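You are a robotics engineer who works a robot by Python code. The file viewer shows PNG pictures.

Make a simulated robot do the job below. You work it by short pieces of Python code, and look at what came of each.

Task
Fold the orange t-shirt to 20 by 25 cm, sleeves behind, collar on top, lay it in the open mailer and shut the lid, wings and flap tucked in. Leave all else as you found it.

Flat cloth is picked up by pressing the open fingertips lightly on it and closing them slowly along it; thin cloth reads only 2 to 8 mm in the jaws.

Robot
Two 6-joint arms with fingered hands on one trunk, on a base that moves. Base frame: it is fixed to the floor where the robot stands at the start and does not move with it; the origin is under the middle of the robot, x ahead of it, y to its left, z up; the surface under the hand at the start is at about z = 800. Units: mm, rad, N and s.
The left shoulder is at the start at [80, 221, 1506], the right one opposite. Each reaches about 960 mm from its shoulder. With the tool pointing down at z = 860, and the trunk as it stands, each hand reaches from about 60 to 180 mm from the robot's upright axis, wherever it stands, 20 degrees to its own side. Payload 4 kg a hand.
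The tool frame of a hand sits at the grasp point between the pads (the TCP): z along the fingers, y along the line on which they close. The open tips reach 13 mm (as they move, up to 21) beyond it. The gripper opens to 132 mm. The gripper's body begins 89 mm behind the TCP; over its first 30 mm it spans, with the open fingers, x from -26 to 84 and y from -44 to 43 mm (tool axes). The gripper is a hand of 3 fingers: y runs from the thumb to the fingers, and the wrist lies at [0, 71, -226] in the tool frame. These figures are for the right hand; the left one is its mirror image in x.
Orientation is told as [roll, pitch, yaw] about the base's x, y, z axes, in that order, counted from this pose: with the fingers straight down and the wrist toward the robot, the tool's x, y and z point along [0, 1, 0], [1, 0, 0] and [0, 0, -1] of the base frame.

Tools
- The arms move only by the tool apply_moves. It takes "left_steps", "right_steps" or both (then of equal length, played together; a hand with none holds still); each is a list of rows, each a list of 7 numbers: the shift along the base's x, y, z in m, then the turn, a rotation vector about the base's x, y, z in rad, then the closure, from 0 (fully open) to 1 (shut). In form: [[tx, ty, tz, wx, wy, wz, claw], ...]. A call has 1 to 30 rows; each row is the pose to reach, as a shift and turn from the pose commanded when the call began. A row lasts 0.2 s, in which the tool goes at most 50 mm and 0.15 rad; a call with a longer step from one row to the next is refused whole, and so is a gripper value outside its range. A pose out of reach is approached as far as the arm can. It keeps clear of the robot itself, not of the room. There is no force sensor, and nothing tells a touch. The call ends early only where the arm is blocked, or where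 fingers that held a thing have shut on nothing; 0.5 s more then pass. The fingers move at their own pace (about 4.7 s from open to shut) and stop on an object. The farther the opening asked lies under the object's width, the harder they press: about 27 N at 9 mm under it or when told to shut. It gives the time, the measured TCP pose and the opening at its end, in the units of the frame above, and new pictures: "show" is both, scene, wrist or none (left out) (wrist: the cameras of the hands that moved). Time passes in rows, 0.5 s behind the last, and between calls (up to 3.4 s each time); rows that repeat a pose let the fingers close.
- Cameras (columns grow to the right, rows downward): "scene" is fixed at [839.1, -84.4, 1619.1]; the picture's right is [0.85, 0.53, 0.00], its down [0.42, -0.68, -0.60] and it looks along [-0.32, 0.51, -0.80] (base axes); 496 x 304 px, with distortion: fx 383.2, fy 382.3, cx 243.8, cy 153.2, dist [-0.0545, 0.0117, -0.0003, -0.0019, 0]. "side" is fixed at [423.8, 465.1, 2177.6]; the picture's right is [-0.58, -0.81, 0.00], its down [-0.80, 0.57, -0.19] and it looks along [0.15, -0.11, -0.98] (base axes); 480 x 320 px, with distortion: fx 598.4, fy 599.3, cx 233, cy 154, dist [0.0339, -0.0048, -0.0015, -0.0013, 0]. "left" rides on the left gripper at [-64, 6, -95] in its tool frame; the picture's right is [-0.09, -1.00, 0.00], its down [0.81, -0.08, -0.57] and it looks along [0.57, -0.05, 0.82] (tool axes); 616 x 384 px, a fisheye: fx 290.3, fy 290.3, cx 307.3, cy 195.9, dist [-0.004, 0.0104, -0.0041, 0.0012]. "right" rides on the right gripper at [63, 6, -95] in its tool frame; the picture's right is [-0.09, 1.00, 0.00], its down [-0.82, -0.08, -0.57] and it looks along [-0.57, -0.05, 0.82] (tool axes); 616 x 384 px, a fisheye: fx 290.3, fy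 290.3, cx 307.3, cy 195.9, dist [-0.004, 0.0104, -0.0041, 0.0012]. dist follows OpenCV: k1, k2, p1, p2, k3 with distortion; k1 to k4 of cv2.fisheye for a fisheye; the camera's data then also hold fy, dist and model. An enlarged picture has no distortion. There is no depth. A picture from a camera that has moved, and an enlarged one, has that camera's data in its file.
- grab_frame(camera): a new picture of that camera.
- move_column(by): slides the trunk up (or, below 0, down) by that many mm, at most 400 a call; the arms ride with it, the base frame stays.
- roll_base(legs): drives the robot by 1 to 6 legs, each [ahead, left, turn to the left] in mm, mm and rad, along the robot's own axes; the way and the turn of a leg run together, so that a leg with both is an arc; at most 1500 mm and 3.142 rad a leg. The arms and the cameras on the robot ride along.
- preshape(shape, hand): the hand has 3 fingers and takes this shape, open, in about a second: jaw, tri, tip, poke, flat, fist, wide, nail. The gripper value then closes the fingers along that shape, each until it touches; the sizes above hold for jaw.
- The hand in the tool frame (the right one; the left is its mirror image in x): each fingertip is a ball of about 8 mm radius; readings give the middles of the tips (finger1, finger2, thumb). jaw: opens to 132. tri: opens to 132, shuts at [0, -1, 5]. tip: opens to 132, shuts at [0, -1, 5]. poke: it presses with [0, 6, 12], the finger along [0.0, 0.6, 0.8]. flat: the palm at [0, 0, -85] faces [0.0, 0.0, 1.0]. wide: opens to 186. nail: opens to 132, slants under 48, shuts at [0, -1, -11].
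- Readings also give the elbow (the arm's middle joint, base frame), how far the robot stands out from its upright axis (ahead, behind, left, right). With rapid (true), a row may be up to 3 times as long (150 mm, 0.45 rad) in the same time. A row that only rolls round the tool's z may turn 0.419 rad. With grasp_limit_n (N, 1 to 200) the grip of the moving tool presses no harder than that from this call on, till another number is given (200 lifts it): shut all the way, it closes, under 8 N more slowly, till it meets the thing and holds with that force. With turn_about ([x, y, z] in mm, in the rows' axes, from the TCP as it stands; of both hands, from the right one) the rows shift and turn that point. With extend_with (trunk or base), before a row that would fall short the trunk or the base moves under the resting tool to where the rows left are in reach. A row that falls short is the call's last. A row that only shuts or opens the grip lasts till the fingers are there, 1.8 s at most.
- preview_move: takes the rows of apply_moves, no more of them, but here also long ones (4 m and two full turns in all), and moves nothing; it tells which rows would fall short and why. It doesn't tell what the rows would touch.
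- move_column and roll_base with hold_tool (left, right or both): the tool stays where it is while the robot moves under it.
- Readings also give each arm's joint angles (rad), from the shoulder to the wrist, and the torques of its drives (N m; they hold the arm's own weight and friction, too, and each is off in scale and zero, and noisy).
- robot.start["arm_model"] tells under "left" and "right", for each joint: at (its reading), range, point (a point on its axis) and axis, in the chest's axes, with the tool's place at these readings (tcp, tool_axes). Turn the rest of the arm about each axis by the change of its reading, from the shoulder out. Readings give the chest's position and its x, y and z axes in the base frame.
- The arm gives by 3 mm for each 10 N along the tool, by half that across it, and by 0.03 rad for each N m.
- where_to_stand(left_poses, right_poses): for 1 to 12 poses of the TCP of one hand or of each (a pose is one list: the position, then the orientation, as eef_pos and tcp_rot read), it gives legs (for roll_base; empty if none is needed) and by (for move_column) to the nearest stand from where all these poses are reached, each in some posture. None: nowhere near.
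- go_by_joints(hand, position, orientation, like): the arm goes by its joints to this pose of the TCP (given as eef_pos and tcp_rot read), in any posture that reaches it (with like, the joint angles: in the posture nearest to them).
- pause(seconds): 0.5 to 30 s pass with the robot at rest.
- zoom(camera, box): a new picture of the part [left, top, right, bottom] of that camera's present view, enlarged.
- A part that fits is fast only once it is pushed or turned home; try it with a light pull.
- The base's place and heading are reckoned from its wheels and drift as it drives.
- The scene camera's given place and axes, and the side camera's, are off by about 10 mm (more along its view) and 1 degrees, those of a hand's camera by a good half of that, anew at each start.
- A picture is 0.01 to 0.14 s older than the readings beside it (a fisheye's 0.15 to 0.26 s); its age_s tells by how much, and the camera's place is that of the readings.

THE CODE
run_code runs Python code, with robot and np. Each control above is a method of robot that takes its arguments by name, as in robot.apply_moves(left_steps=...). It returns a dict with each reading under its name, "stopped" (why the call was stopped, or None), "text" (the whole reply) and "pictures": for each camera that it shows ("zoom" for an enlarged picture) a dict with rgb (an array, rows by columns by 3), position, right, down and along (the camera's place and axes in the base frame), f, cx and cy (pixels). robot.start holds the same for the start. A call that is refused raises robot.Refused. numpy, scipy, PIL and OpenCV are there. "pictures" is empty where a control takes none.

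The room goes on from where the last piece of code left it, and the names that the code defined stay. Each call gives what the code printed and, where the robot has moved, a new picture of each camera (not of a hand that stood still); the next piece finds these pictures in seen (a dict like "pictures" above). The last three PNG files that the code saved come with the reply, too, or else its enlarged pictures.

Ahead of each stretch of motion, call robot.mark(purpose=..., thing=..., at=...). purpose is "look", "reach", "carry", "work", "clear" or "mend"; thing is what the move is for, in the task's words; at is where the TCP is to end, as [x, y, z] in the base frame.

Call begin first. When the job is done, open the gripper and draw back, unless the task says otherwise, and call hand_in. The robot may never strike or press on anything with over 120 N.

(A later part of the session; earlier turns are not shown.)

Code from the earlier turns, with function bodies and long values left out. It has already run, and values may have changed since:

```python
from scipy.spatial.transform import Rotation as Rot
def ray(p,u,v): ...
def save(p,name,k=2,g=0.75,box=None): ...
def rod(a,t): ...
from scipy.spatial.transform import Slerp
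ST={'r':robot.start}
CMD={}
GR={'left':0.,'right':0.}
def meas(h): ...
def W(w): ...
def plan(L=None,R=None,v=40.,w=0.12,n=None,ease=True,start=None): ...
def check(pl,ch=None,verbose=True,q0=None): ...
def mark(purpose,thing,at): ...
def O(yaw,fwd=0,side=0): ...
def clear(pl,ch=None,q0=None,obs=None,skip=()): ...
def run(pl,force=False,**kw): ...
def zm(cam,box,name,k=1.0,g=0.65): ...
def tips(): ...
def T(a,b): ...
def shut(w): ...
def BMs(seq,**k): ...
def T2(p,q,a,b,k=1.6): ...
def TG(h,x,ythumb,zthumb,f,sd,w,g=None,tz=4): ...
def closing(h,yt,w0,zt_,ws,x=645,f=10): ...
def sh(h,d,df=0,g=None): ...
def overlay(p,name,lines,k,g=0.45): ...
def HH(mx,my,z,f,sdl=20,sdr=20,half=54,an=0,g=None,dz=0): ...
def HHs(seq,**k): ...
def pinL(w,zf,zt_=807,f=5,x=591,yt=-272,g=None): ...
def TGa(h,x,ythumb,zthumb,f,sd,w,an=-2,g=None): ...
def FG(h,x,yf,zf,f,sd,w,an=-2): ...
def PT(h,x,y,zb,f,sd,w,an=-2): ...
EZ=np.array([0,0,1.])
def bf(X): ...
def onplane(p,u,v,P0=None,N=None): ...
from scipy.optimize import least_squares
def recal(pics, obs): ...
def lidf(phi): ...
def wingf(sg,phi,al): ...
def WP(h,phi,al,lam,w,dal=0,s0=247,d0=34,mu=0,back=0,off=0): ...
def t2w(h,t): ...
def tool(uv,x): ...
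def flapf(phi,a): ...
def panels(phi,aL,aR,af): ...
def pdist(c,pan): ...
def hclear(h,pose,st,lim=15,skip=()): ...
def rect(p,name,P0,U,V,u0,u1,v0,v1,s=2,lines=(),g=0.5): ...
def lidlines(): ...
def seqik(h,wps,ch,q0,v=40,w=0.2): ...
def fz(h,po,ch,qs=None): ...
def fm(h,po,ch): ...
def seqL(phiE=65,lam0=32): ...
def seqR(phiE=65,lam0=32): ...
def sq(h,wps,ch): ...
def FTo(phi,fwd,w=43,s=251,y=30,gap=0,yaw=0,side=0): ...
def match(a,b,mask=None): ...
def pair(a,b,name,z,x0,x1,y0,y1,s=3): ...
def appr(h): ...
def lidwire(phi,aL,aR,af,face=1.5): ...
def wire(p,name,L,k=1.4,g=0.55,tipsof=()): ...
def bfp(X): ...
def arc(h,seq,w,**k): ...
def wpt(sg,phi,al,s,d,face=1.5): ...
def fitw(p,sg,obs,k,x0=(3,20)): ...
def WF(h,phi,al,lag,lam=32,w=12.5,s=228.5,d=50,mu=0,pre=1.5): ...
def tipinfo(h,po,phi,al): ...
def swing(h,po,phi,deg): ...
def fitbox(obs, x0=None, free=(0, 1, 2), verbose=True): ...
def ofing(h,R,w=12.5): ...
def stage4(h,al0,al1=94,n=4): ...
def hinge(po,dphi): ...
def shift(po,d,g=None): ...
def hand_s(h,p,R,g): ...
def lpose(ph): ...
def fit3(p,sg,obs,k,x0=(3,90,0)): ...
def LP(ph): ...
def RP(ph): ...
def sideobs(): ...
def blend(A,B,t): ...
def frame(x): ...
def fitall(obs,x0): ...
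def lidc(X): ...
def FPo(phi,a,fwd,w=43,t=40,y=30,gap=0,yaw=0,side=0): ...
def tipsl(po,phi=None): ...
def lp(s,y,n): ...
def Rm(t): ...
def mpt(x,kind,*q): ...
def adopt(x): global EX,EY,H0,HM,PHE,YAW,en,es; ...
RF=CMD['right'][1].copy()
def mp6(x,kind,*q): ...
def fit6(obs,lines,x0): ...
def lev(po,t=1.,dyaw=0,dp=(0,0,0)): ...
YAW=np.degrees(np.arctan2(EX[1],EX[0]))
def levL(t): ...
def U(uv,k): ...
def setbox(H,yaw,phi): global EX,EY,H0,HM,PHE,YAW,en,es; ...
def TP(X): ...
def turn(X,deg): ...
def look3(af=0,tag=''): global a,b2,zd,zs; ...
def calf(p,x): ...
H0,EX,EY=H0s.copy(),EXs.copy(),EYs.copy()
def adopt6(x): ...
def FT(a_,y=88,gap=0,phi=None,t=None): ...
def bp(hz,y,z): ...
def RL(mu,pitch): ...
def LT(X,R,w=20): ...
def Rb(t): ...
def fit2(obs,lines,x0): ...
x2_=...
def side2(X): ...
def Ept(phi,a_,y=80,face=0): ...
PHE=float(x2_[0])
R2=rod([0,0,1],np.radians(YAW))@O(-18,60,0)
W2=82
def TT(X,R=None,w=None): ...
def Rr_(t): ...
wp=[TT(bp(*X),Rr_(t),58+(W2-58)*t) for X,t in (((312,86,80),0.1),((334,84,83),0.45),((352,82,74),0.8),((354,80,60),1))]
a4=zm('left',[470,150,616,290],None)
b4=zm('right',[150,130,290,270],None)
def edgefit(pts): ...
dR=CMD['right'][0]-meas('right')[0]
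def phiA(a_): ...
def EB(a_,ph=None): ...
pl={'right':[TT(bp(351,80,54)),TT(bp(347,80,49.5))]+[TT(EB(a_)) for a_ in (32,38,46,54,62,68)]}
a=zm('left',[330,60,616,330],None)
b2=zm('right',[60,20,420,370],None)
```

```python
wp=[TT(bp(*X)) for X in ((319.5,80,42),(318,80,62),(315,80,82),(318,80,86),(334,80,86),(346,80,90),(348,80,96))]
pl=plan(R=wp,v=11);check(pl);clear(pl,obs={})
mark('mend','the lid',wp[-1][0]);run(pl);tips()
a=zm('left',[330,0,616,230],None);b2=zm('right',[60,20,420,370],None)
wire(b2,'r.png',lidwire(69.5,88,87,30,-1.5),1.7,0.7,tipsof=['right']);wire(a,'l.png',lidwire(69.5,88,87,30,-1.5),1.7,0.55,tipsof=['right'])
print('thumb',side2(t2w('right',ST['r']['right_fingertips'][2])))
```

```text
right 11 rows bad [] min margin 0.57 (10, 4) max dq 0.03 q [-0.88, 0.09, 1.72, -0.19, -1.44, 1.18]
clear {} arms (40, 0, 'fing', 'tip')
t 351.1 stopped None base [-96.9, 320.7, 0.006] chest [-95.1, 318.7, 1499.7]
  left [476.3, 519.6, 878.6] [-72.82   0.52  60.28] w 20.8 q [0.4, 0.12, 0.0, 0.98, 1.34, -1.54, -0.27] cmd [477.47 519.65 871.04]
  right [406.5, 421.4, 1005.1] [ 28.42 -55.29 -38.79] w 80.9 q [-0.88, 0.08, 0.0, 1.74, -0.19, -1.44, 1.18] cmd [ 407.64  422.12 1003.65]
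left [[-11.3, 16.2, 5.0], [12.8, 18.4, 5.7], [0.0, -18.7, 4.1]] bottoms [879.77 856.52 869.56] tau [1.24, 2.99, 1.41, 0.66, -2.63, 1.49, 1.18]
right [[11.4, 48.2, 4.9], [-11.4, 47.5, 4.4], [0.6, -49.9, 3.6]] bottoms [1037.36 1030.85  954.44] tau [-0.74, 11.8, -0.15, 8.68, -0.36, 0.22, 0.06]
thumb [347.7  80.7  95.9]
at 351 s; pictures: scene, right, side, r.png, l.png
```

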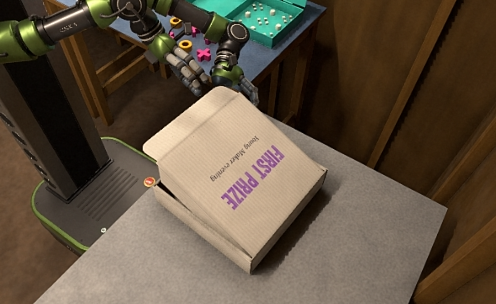

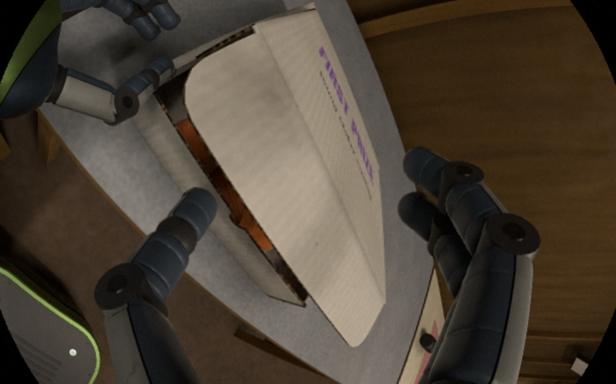

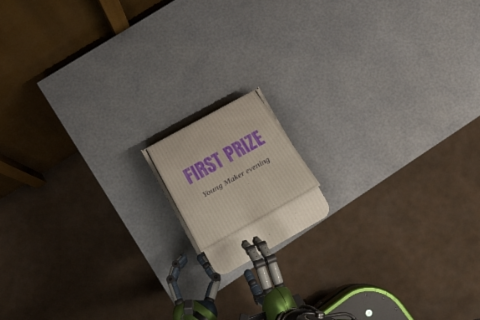

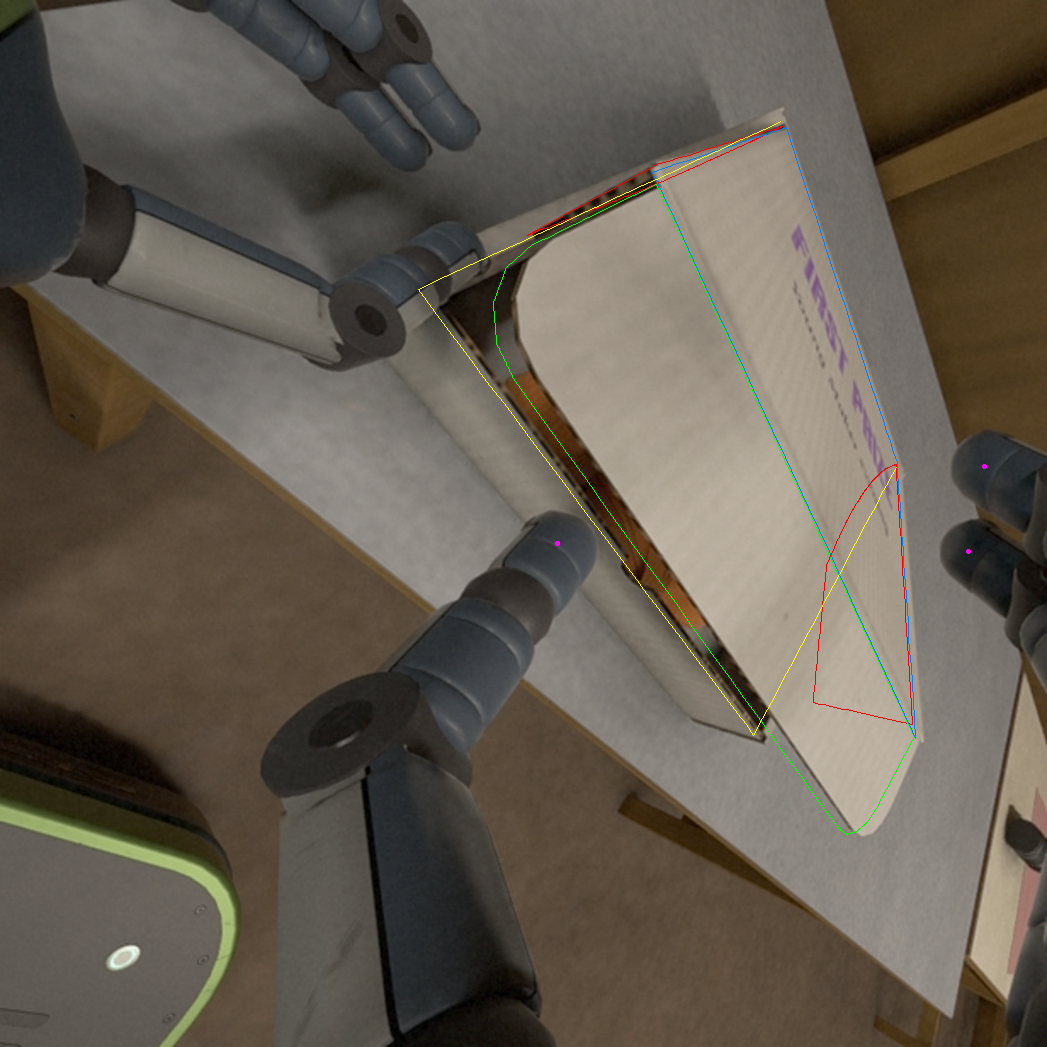

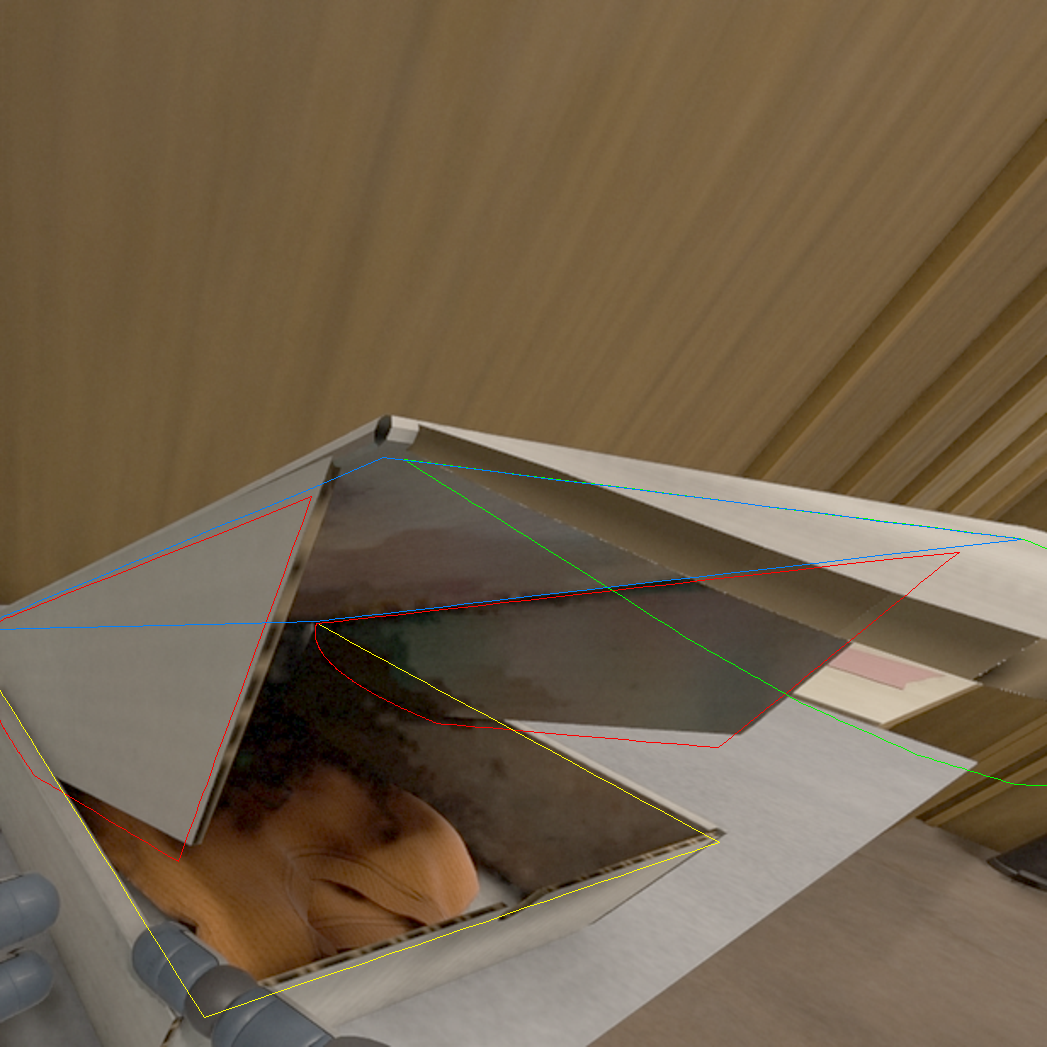

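```python
import inspect
obs=[(b2,1.7,(655,168),'l',284.8,140,-1.5),(b2,1.7,(922,740),'l',284.8,-140,-1.5),(a,1.7,(385,428),'l',284.8,140,-1.5)]
lines=[(b2,1.7,uv,('f',-100,64,-1.5),('f',100,64,-1.5)) for uv in [(560,415),(700,622),(840,815)]]
x=fit2(obs,lines,[68,25])
wire(b2,'b.png',lidwire(x[0],88,88,x[1],-1.5),1.7,0.55,('right',))
wire(a,'a.png',lidwire(x[0],88,88,x[1],-1.5),1.7,0.55,('right',))
print(meas('right'),CMD['right'],GR)
```

```text
phi,a [69.1 26.3] res [ 0.3  0.3  0.4 -0.   0.1 -0.2  0.1  0.  -0.2 -0.2  0.4 -0.2]
(array([ 406.5,  421.4, 1005.1]), array([[ 0.25,  0.44,  0.86],
       [ 0.93, -0.36, -0.08],
       [ 0.27,  0.82, -0.5 ]])) (array([ 407.64,  422.12, 1003.65]), array([[ 0.24,  0.44,  0.86],
       [ 0.93, -0.35, -0.08],
       [ 0.27,  0.82, -0.5 ]])) {'left': 0.8484848484848485, 'right': 0.3787878787878788}
at 351 s; pictures: b.png, a.png
```

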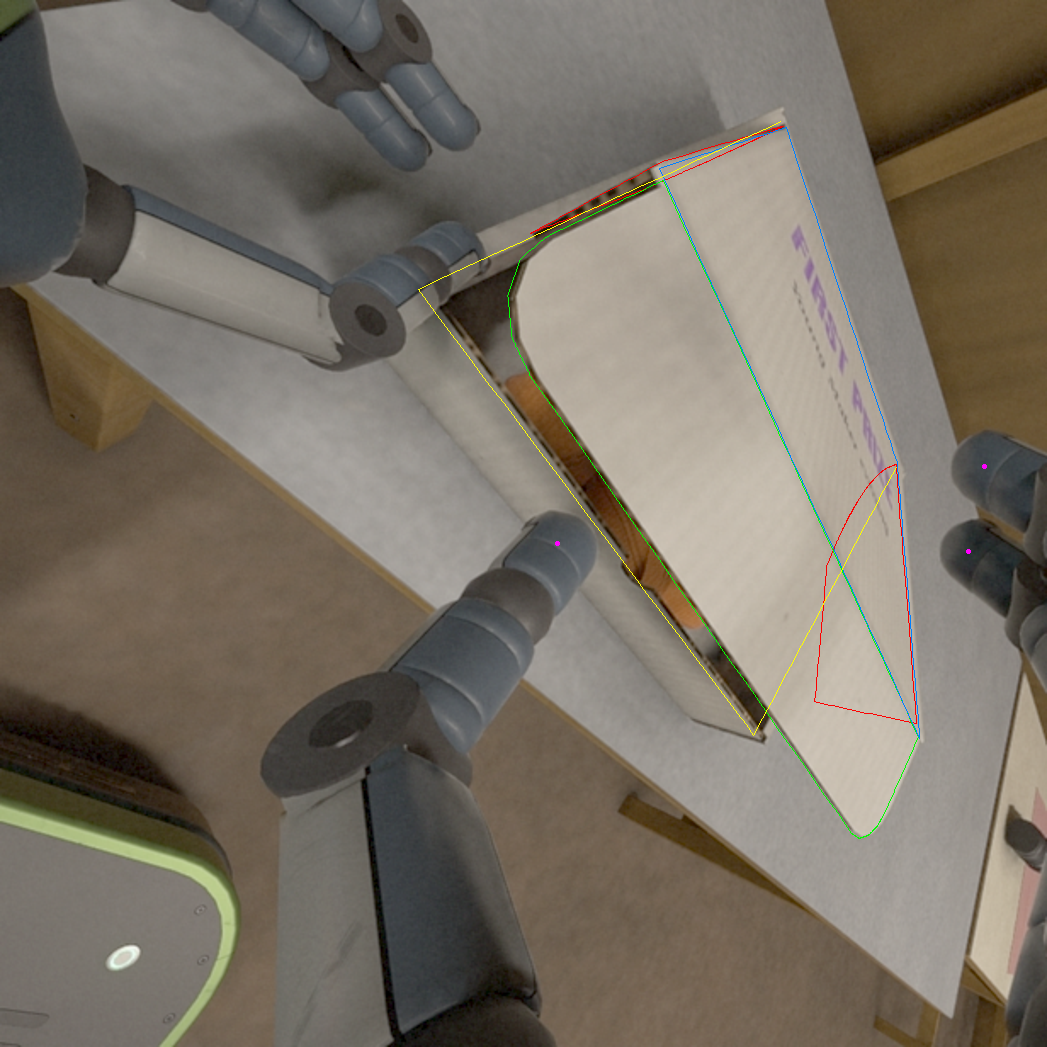

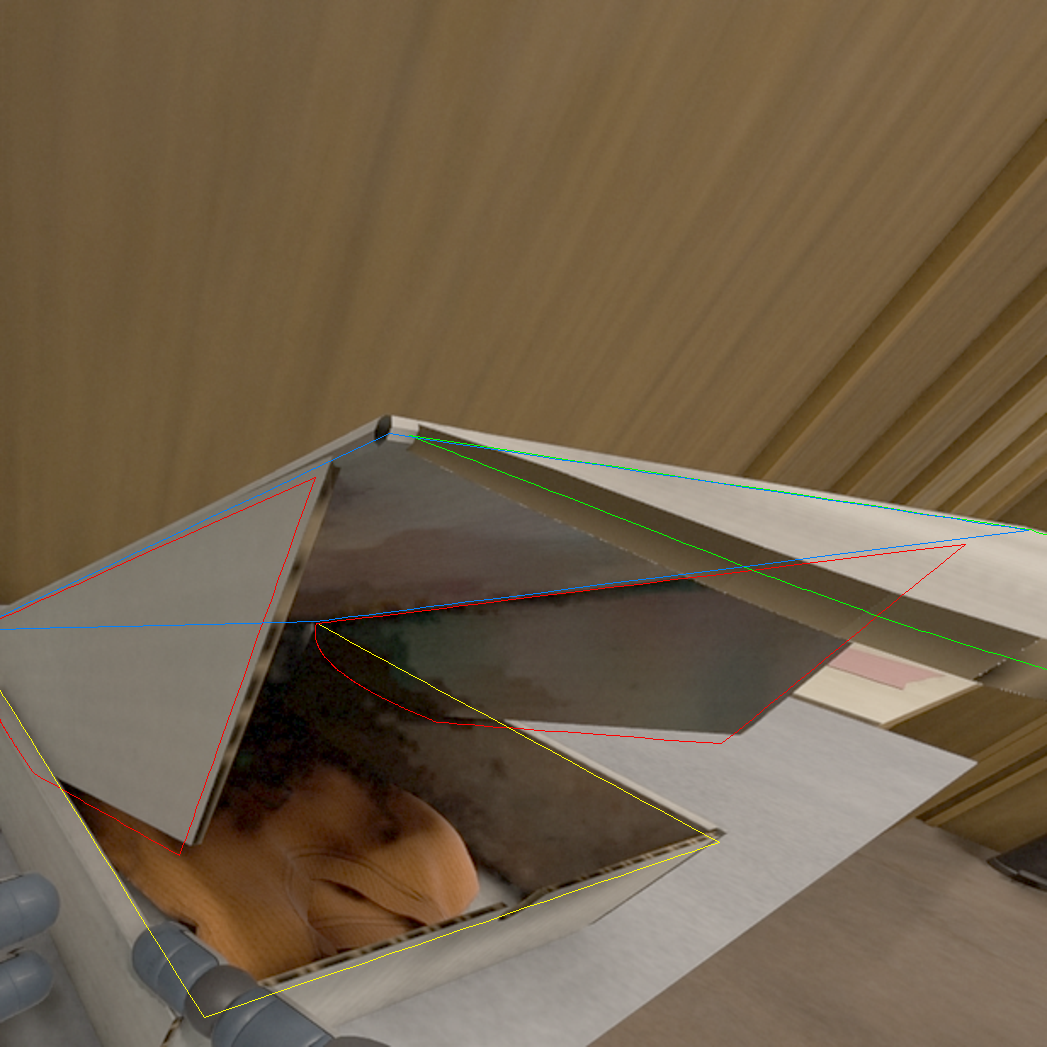

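```python
PHE=x[0];es,en=lidf(PHE);AF=x[1]
print(side2(a['position']),side2(b2['position']),side2(Ept(PHE,AF,80,-1.5)))
fr=robot.grab_frame(camera='left')['pictures']['left']
save(fr,'c.png',1.6,0.6)
print(a['f'],a['cx'],a['cy'],a['rgb'].shape)
a2=zm('left',[330,110,560,340],None)
wire(a2,'a.png',lidwire(PHE,88,88,AF,-1.5),1.7,0.55,('right',))
```

```text
[328.6 205.8 103.7] [397.5 130.2 211.9] [327.6  80.   97.2]
263.0 51.9 563.8 (616, 616, 3)
at 351 s; pictures: c.png, a.png
```

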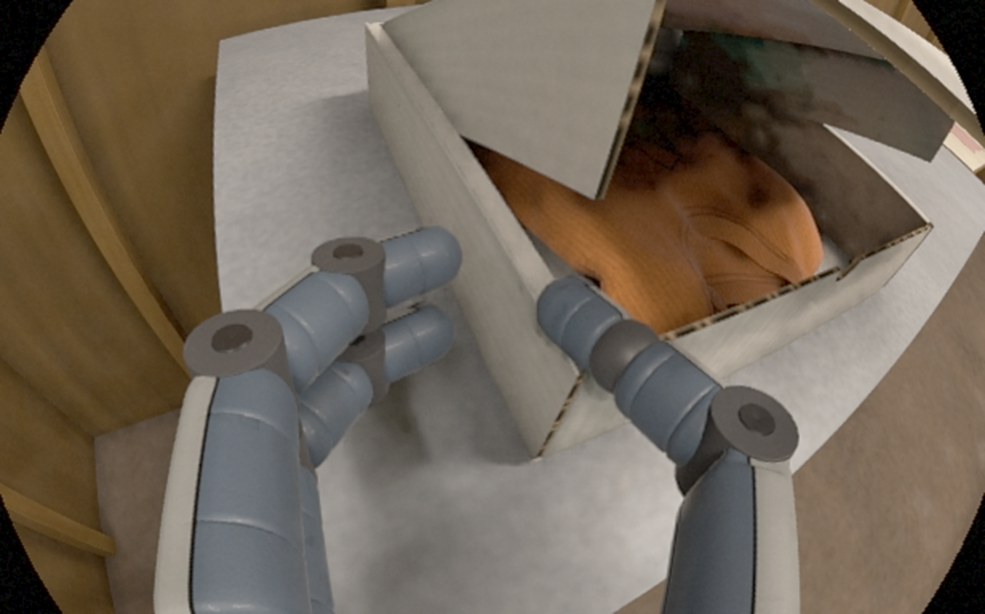

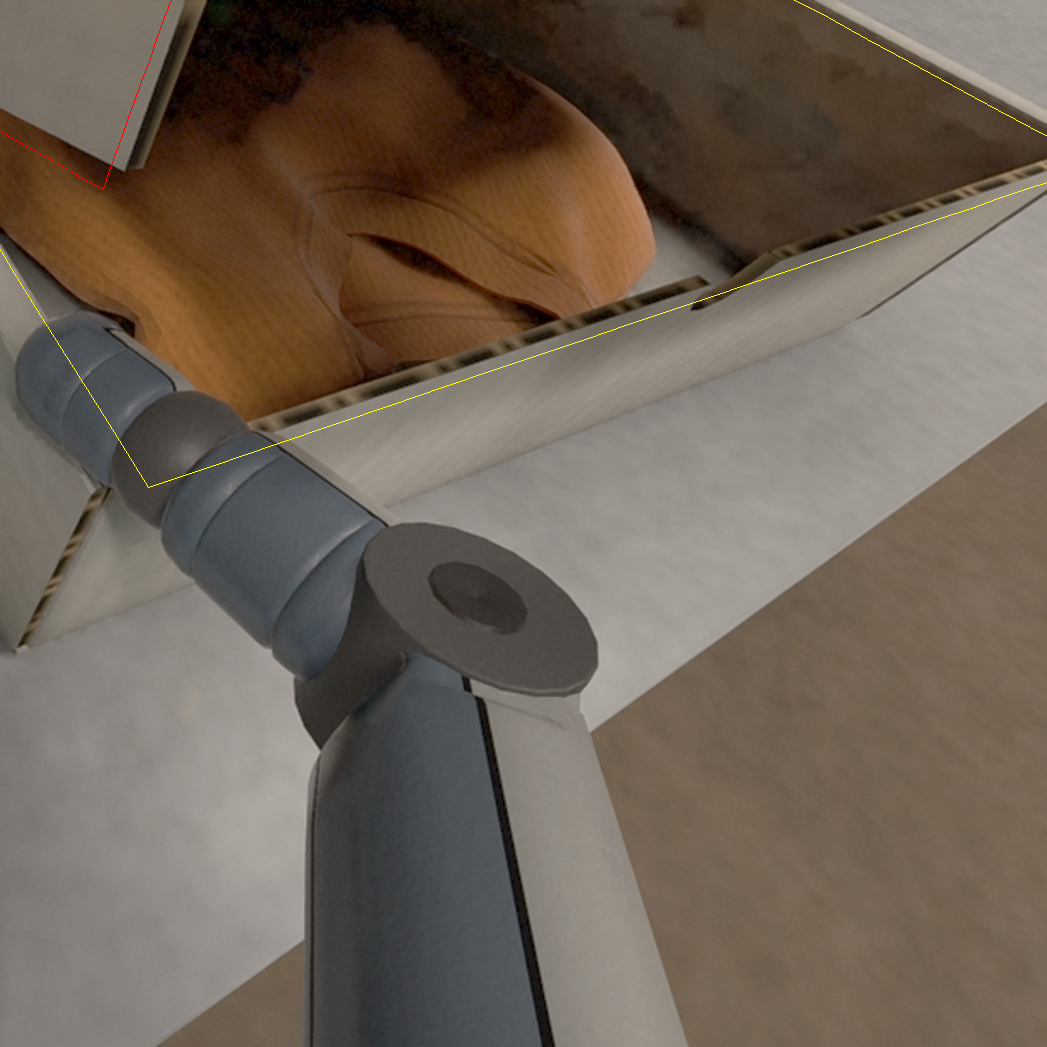

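```python
a2=zm('left',[486,0,616,130],None)
wire(a2,'a.png',lidwire(PHE,88,88,AF,-1.5),1.7,0.55,('right',))
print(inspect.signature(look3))
s_=zm('scene',[60,0,260,200],None); save(s_,'c.png',1.7,0.7)
```

```text
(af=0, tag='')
at 351 s; pictures: a.png, c.png
```

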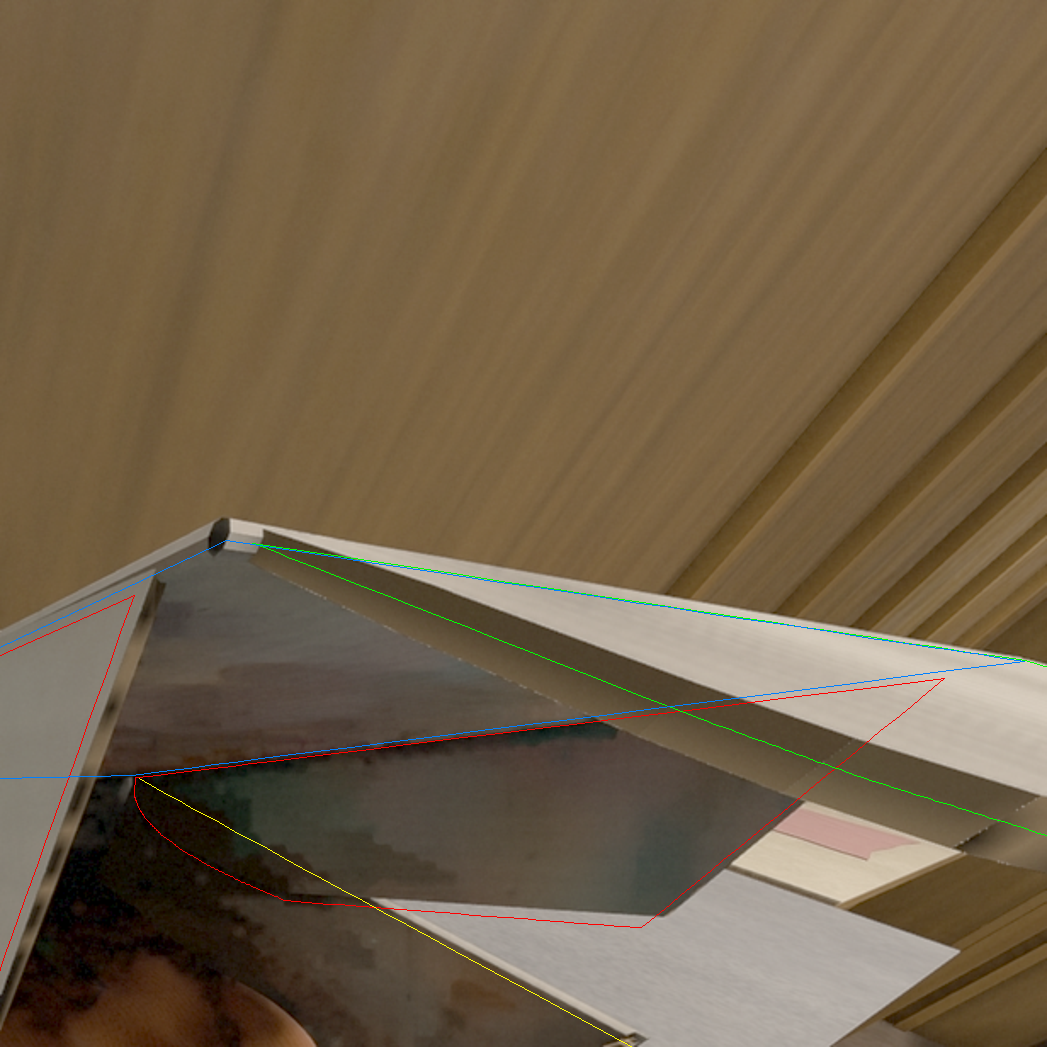

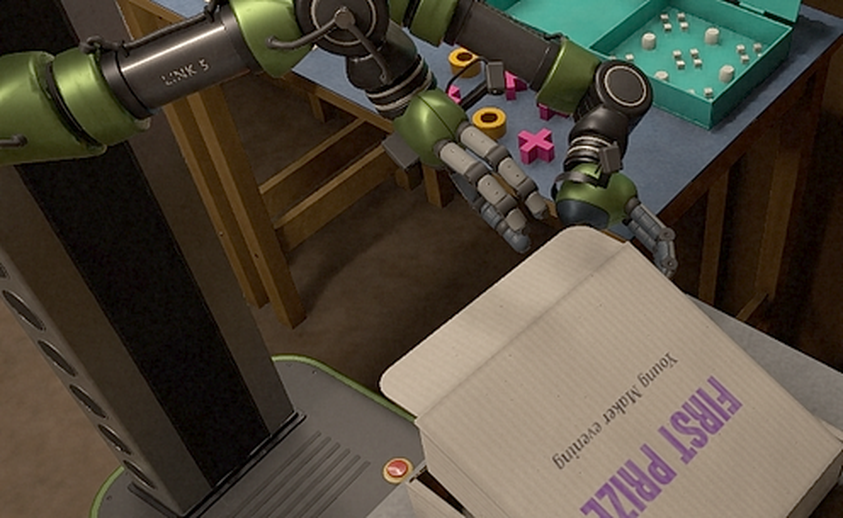

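```python
def thb(): return side2(t2w('right',ST['r']['right_fingertips'][2]))
wps=[TT(bp(341,80,105.5)),TT(bp(335.5,80,103.6)),TT(bp(332.1,80,100.3))]
pl=plan(R=wps,v=4.)
print(len(pl['right']),[side2(q[0]+q[1]@np.array([0,-(W2/2+8.7),4.])-dR).tolist() for q in pl['right']])
mark('work','mailer flap',wps[-1][0])
r=run(pl)
print(thb())
b3=zm('right',[130,10,430,310],None)
wire(b3,'b.png',lidwire(PHE,88,88,AF,-1.5),1.7,0.55,('right',))
a2=zm('left',[486,0,616,130],None)
wire(a2,'a.png',lidwire(PHE,88,88,AF,-1.5),1.7,0.55,('right',))
```

```text
8 [[347.3, 80.0, 97.0], [345.6, 80.0, 99.2], [343.5, 80.0, 102.1], [341.4, 80.0, 105.0], [338.2, 80.0, 104.5], [334.9, 80.0, 103.1], [333.0, 80.0, 101.2], [332.1, 80.0, 100.3]]
t 353.0 stopped None base [-97.0, 320.7, 0.006] chest [-95.6, 318.7, 1499.7]
  left [475.8, 519.5, 878.8] [-72.88   0.52  60.28] w 18.8 q [0.4, 0.12, 0.0, 0.98, 1.34, -1.54, -0.27] cmd [477.47 519.65 871.04]
  right [421.4, 420.4, 1009.9] [ 28.42 -55.18 -38.67] w 81.2 q [-0.85, 0.1, 0.0, 1.73, -0.18, -1.44, 1.15] cmd [ 423.47  420.6  1007.95]
[332.8  81.2 100.8]
at 353 s; pictures: scene, right, side, b.png, a.png
```

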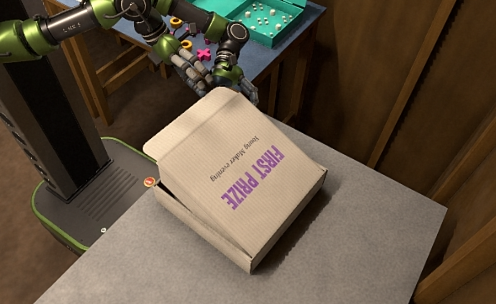

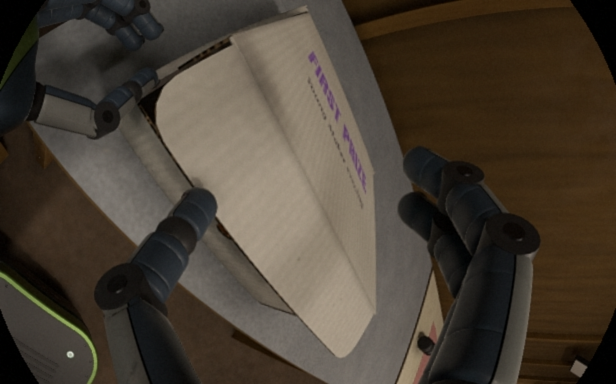

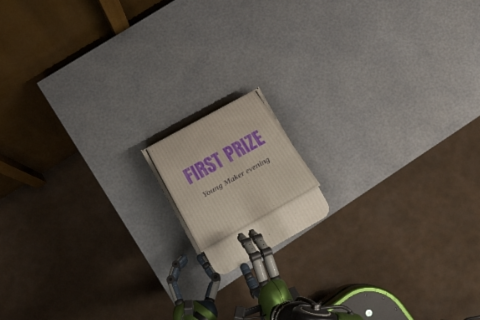

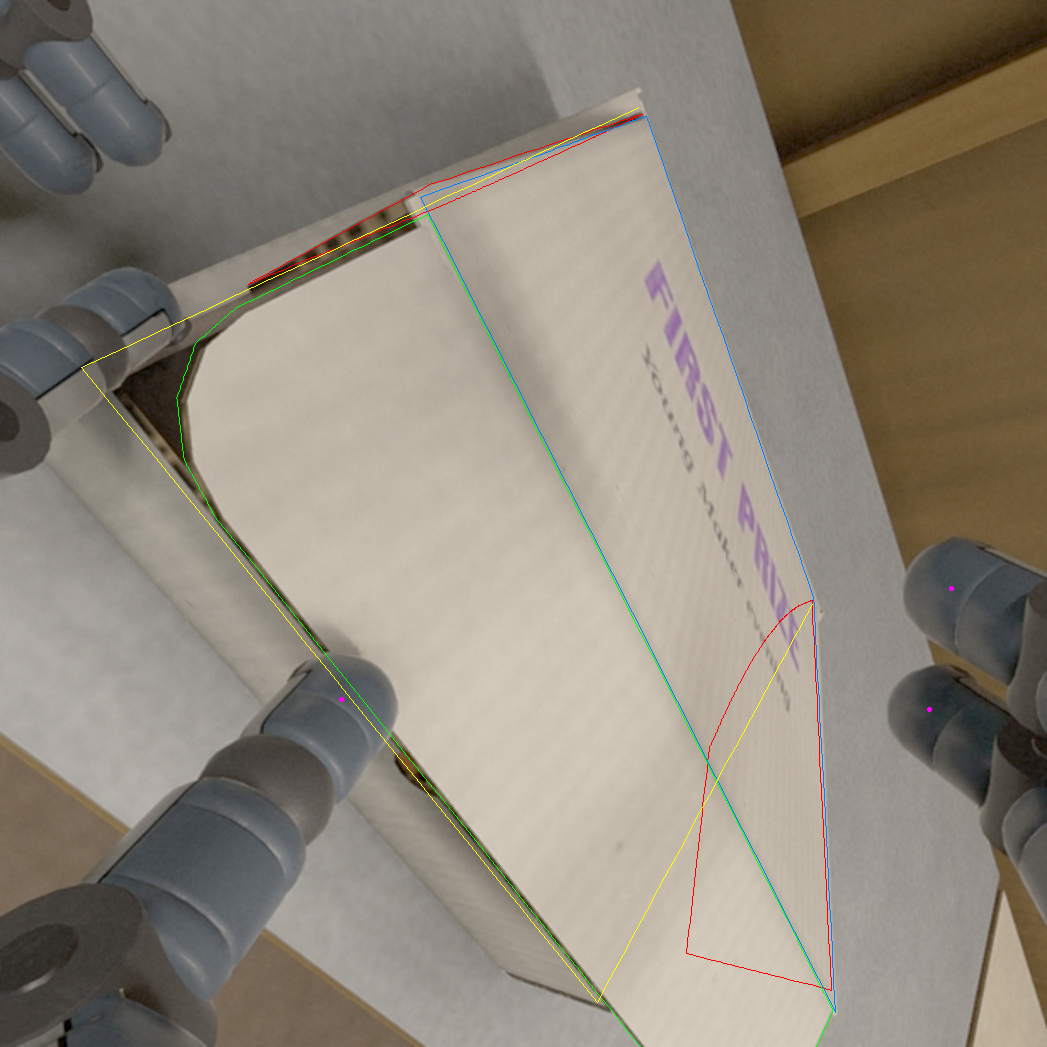

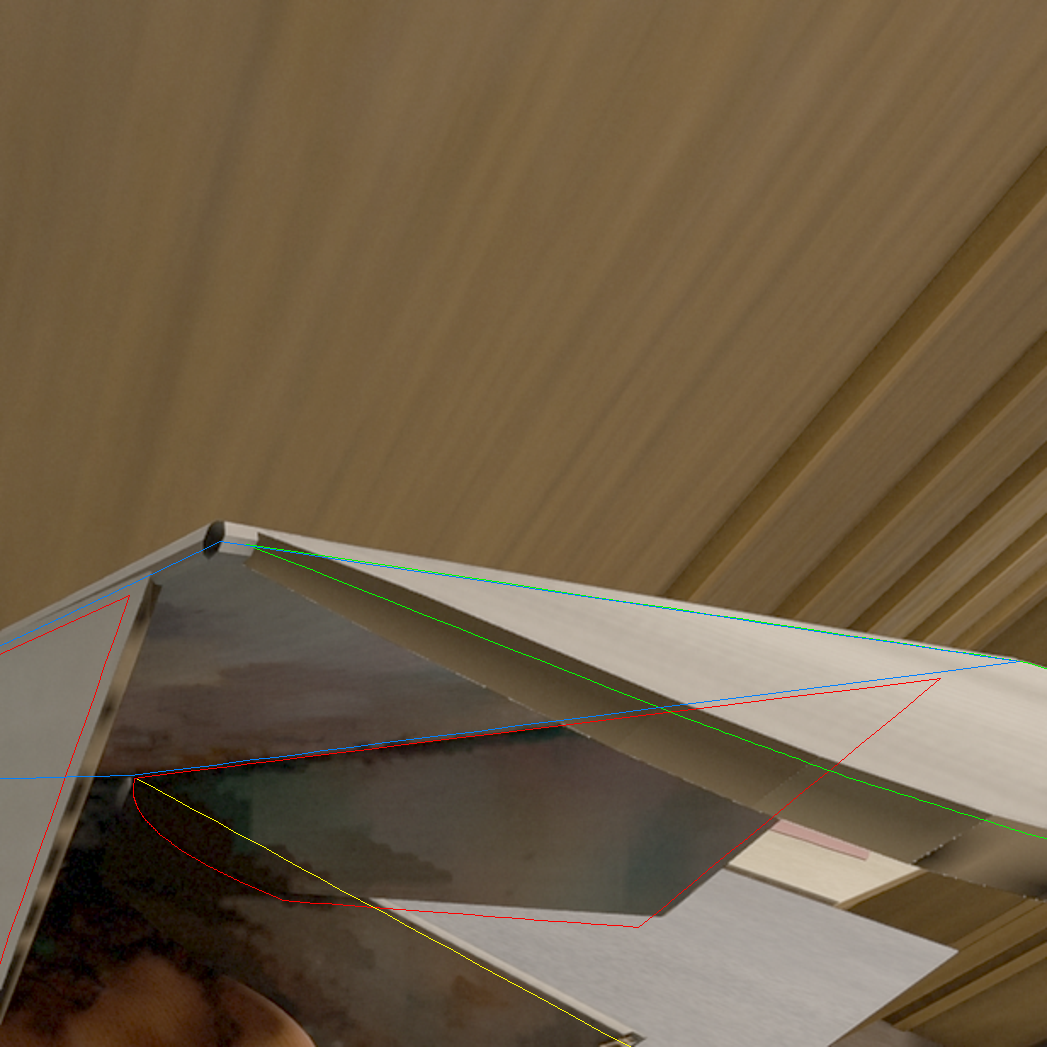

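```python
def ballc(phi,a_,off=(6.5,3.1)):
    c=side2f(Ept(phi,a_,80,-1.5));return bp(c[0]+off[0],80,c[2]+off[1])
def side2f(X): v=bfp(X);return np.array([-v[0],v[1],v[2]])
wps=[TT(ballc(PHE,a_)) for a_ in (27.5,31,35,39,43,48)]
pl=plan(R=wps,v=4.)
print(len(pl['right']),[side2(q[0]+q[1]@np.array([0,-(W2/2+8.7),4.])-dR).tolist() for q in pl['right']])
print(hclear('right',wps[-1],(PHE,88,88,48)))
mark('work','mailer flap',wps[-1][0])
r=run(pl)
print(thb())
b3=zm('right',[130,10,430,310],None)
wire(b3,'b.png',lidwire(PHE,88,88,48,-1.5),1.7,0.55,('right',))
a2=zm('left',[436,0,616,180],None)
wire(a2,'a.png',lidwire(PHE,88,88,48,-1.5),1.7,0.55,('right',))
```

```text
9 [[333.1, 80.0, 99.6], [333.8, 80.0, 97.5], [333.3, 80.0, 94.1], [332.7, 80.0, 90.7], [331.8, 80.0, 87.4], [330.7, 80.0, 84.1], [329.5, 80.0, 80.8], [328.5, 80.0, 78.5], [328.0, 80.0, 77.3]]
{'flap': (-4.4, 'thtip')}
t 355.2 stopped None base [-97.0, 320.7, 0.006] chest [-95.5, 318.7, 1499.7]
  left [476.2, 519.6, 878.6] [-72.82   0.52  60.39] w 20.5 q [0.4, 0.12, 0.0, 0.98, 1.34, -1.54, -0.27] cmd [477.47 519.65 871.04]
  right [425.1, 420.1, 987.0] [ 28.42 -55.12 -38.67] w 80.9 q [-0.84, 0.1, 0.0, 1.66, -0.17, -1.38, 1.15] cmd [427.56 420.21 985.  ]
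[329.2  81.3  77.9]
at 355 s; pictures: scene, right, side, b.png, a.png
```

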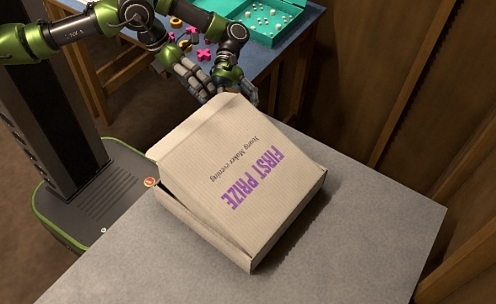

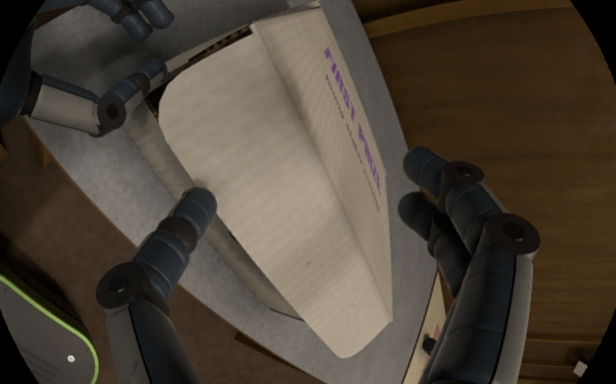

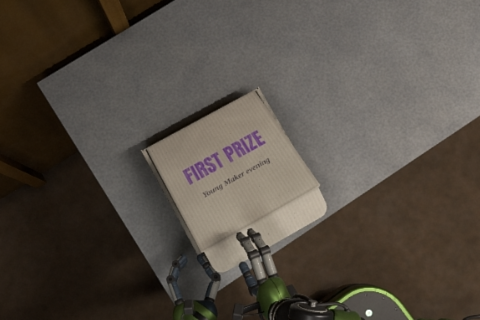

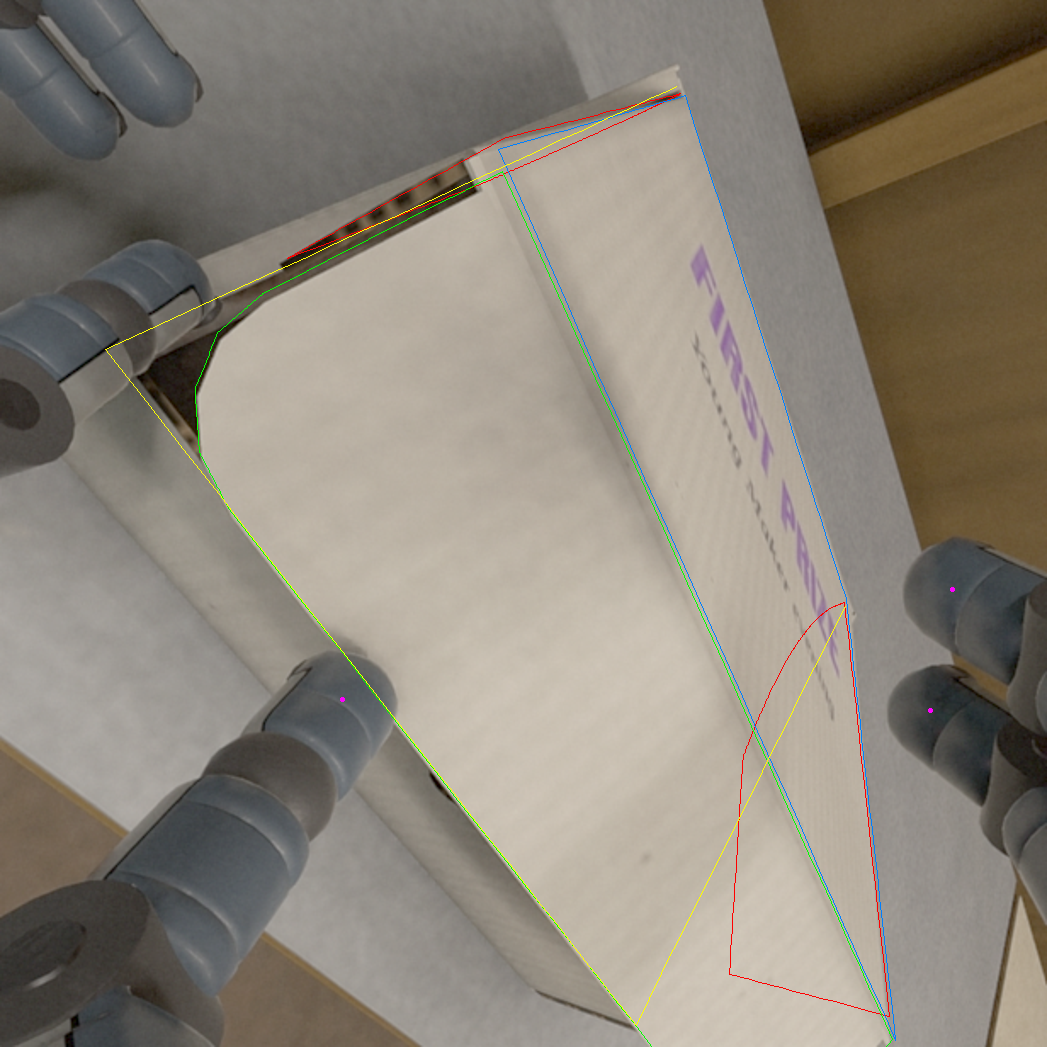

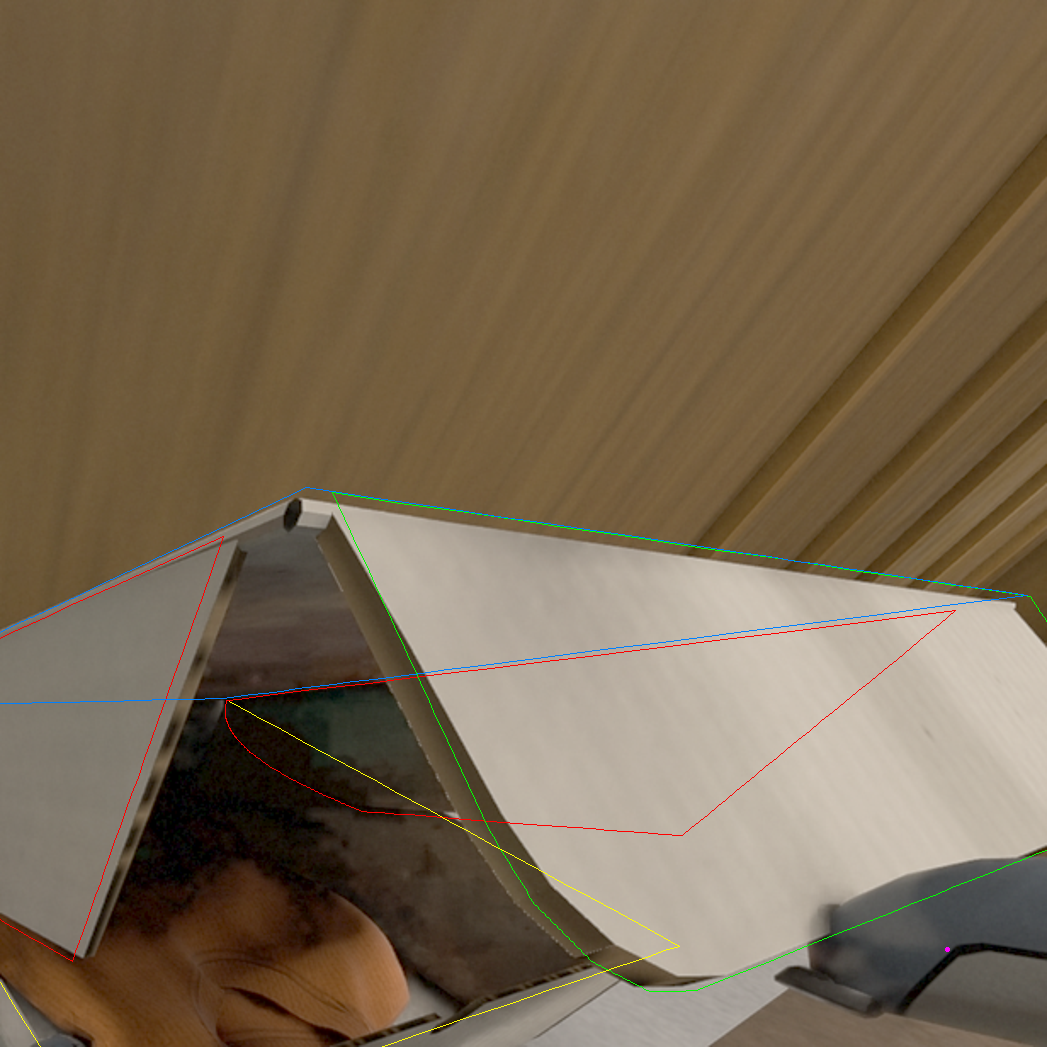

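```python
wps=[TT(ballc(PHE,a_,(6.3,3.0))) for a_ in (53,58,63,68,73,78,82)]
pl=plan(R=wps,v=5.)
print(len(pl['right']),[side2(q[0]+q[1]@np.array([0,-(W2/2+8.7),4.])-dR).tolist() for q in pl['right']])
print(hclear('right',wps[-1],(PHE,88,88,82)))
print(clear(pl,obs={}))
mark('work','mailer flap',wps[-1][0])
r=run(pl)
print(thb())
b3=zm('right',[130,10,430,310],None)
wire(b3,'b.png',lidwire(PHE,88,88,82,-1.5),1.7,0.55,('right',))
a2=zm('left',[406,0,616,210],None)
wire(a2,'a.png',lidwire(PHE,88,88,82,-1.5),1.7,0.55,('right',))
```

```text
10 [[327.2, 80.0, 75.9], [325.5, 80.0, 72.9], [323.0, 80.0, 69.1], [320.3, 80.0, 65.4], [317.3, 80.0, 61.9], [314.1, 80.0, 58.6], [310.6, 80.0, 55.6], [306.9, 80.0, 52.8], [304.1, 80.0, 50.9], [302.7, 80.0, 50.1]]
{'flap': (-3.9, 'thtip')}
clear {} arms (43, 9, 'fing', 'fing')
None
t 357.5 stopped None base [-97.0, 320.7, 0.006] chest [-95.8, 319.0, 1499.7]
  left [476.1, 519.7, 878.7] [-72.88   0.52  60.39] w 19.5 q [0.4, 0.12, 0.0, 0.98, 1.34, -1.54, -0.27] cmd [477.47 519.65 871.04]
  right [448.6, 417.8, 959.3] [ 27.9  -54.89 -38.22] w 81.8 q [-0.8, 0.14, 0.0, 1.54, -0.15, -1.29, 1.12] cmd [452.73 417.79 957.74]
[305.8  81.1  50.3]
at 357 s; pictures: scene, right, side, b.png, a.png
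```

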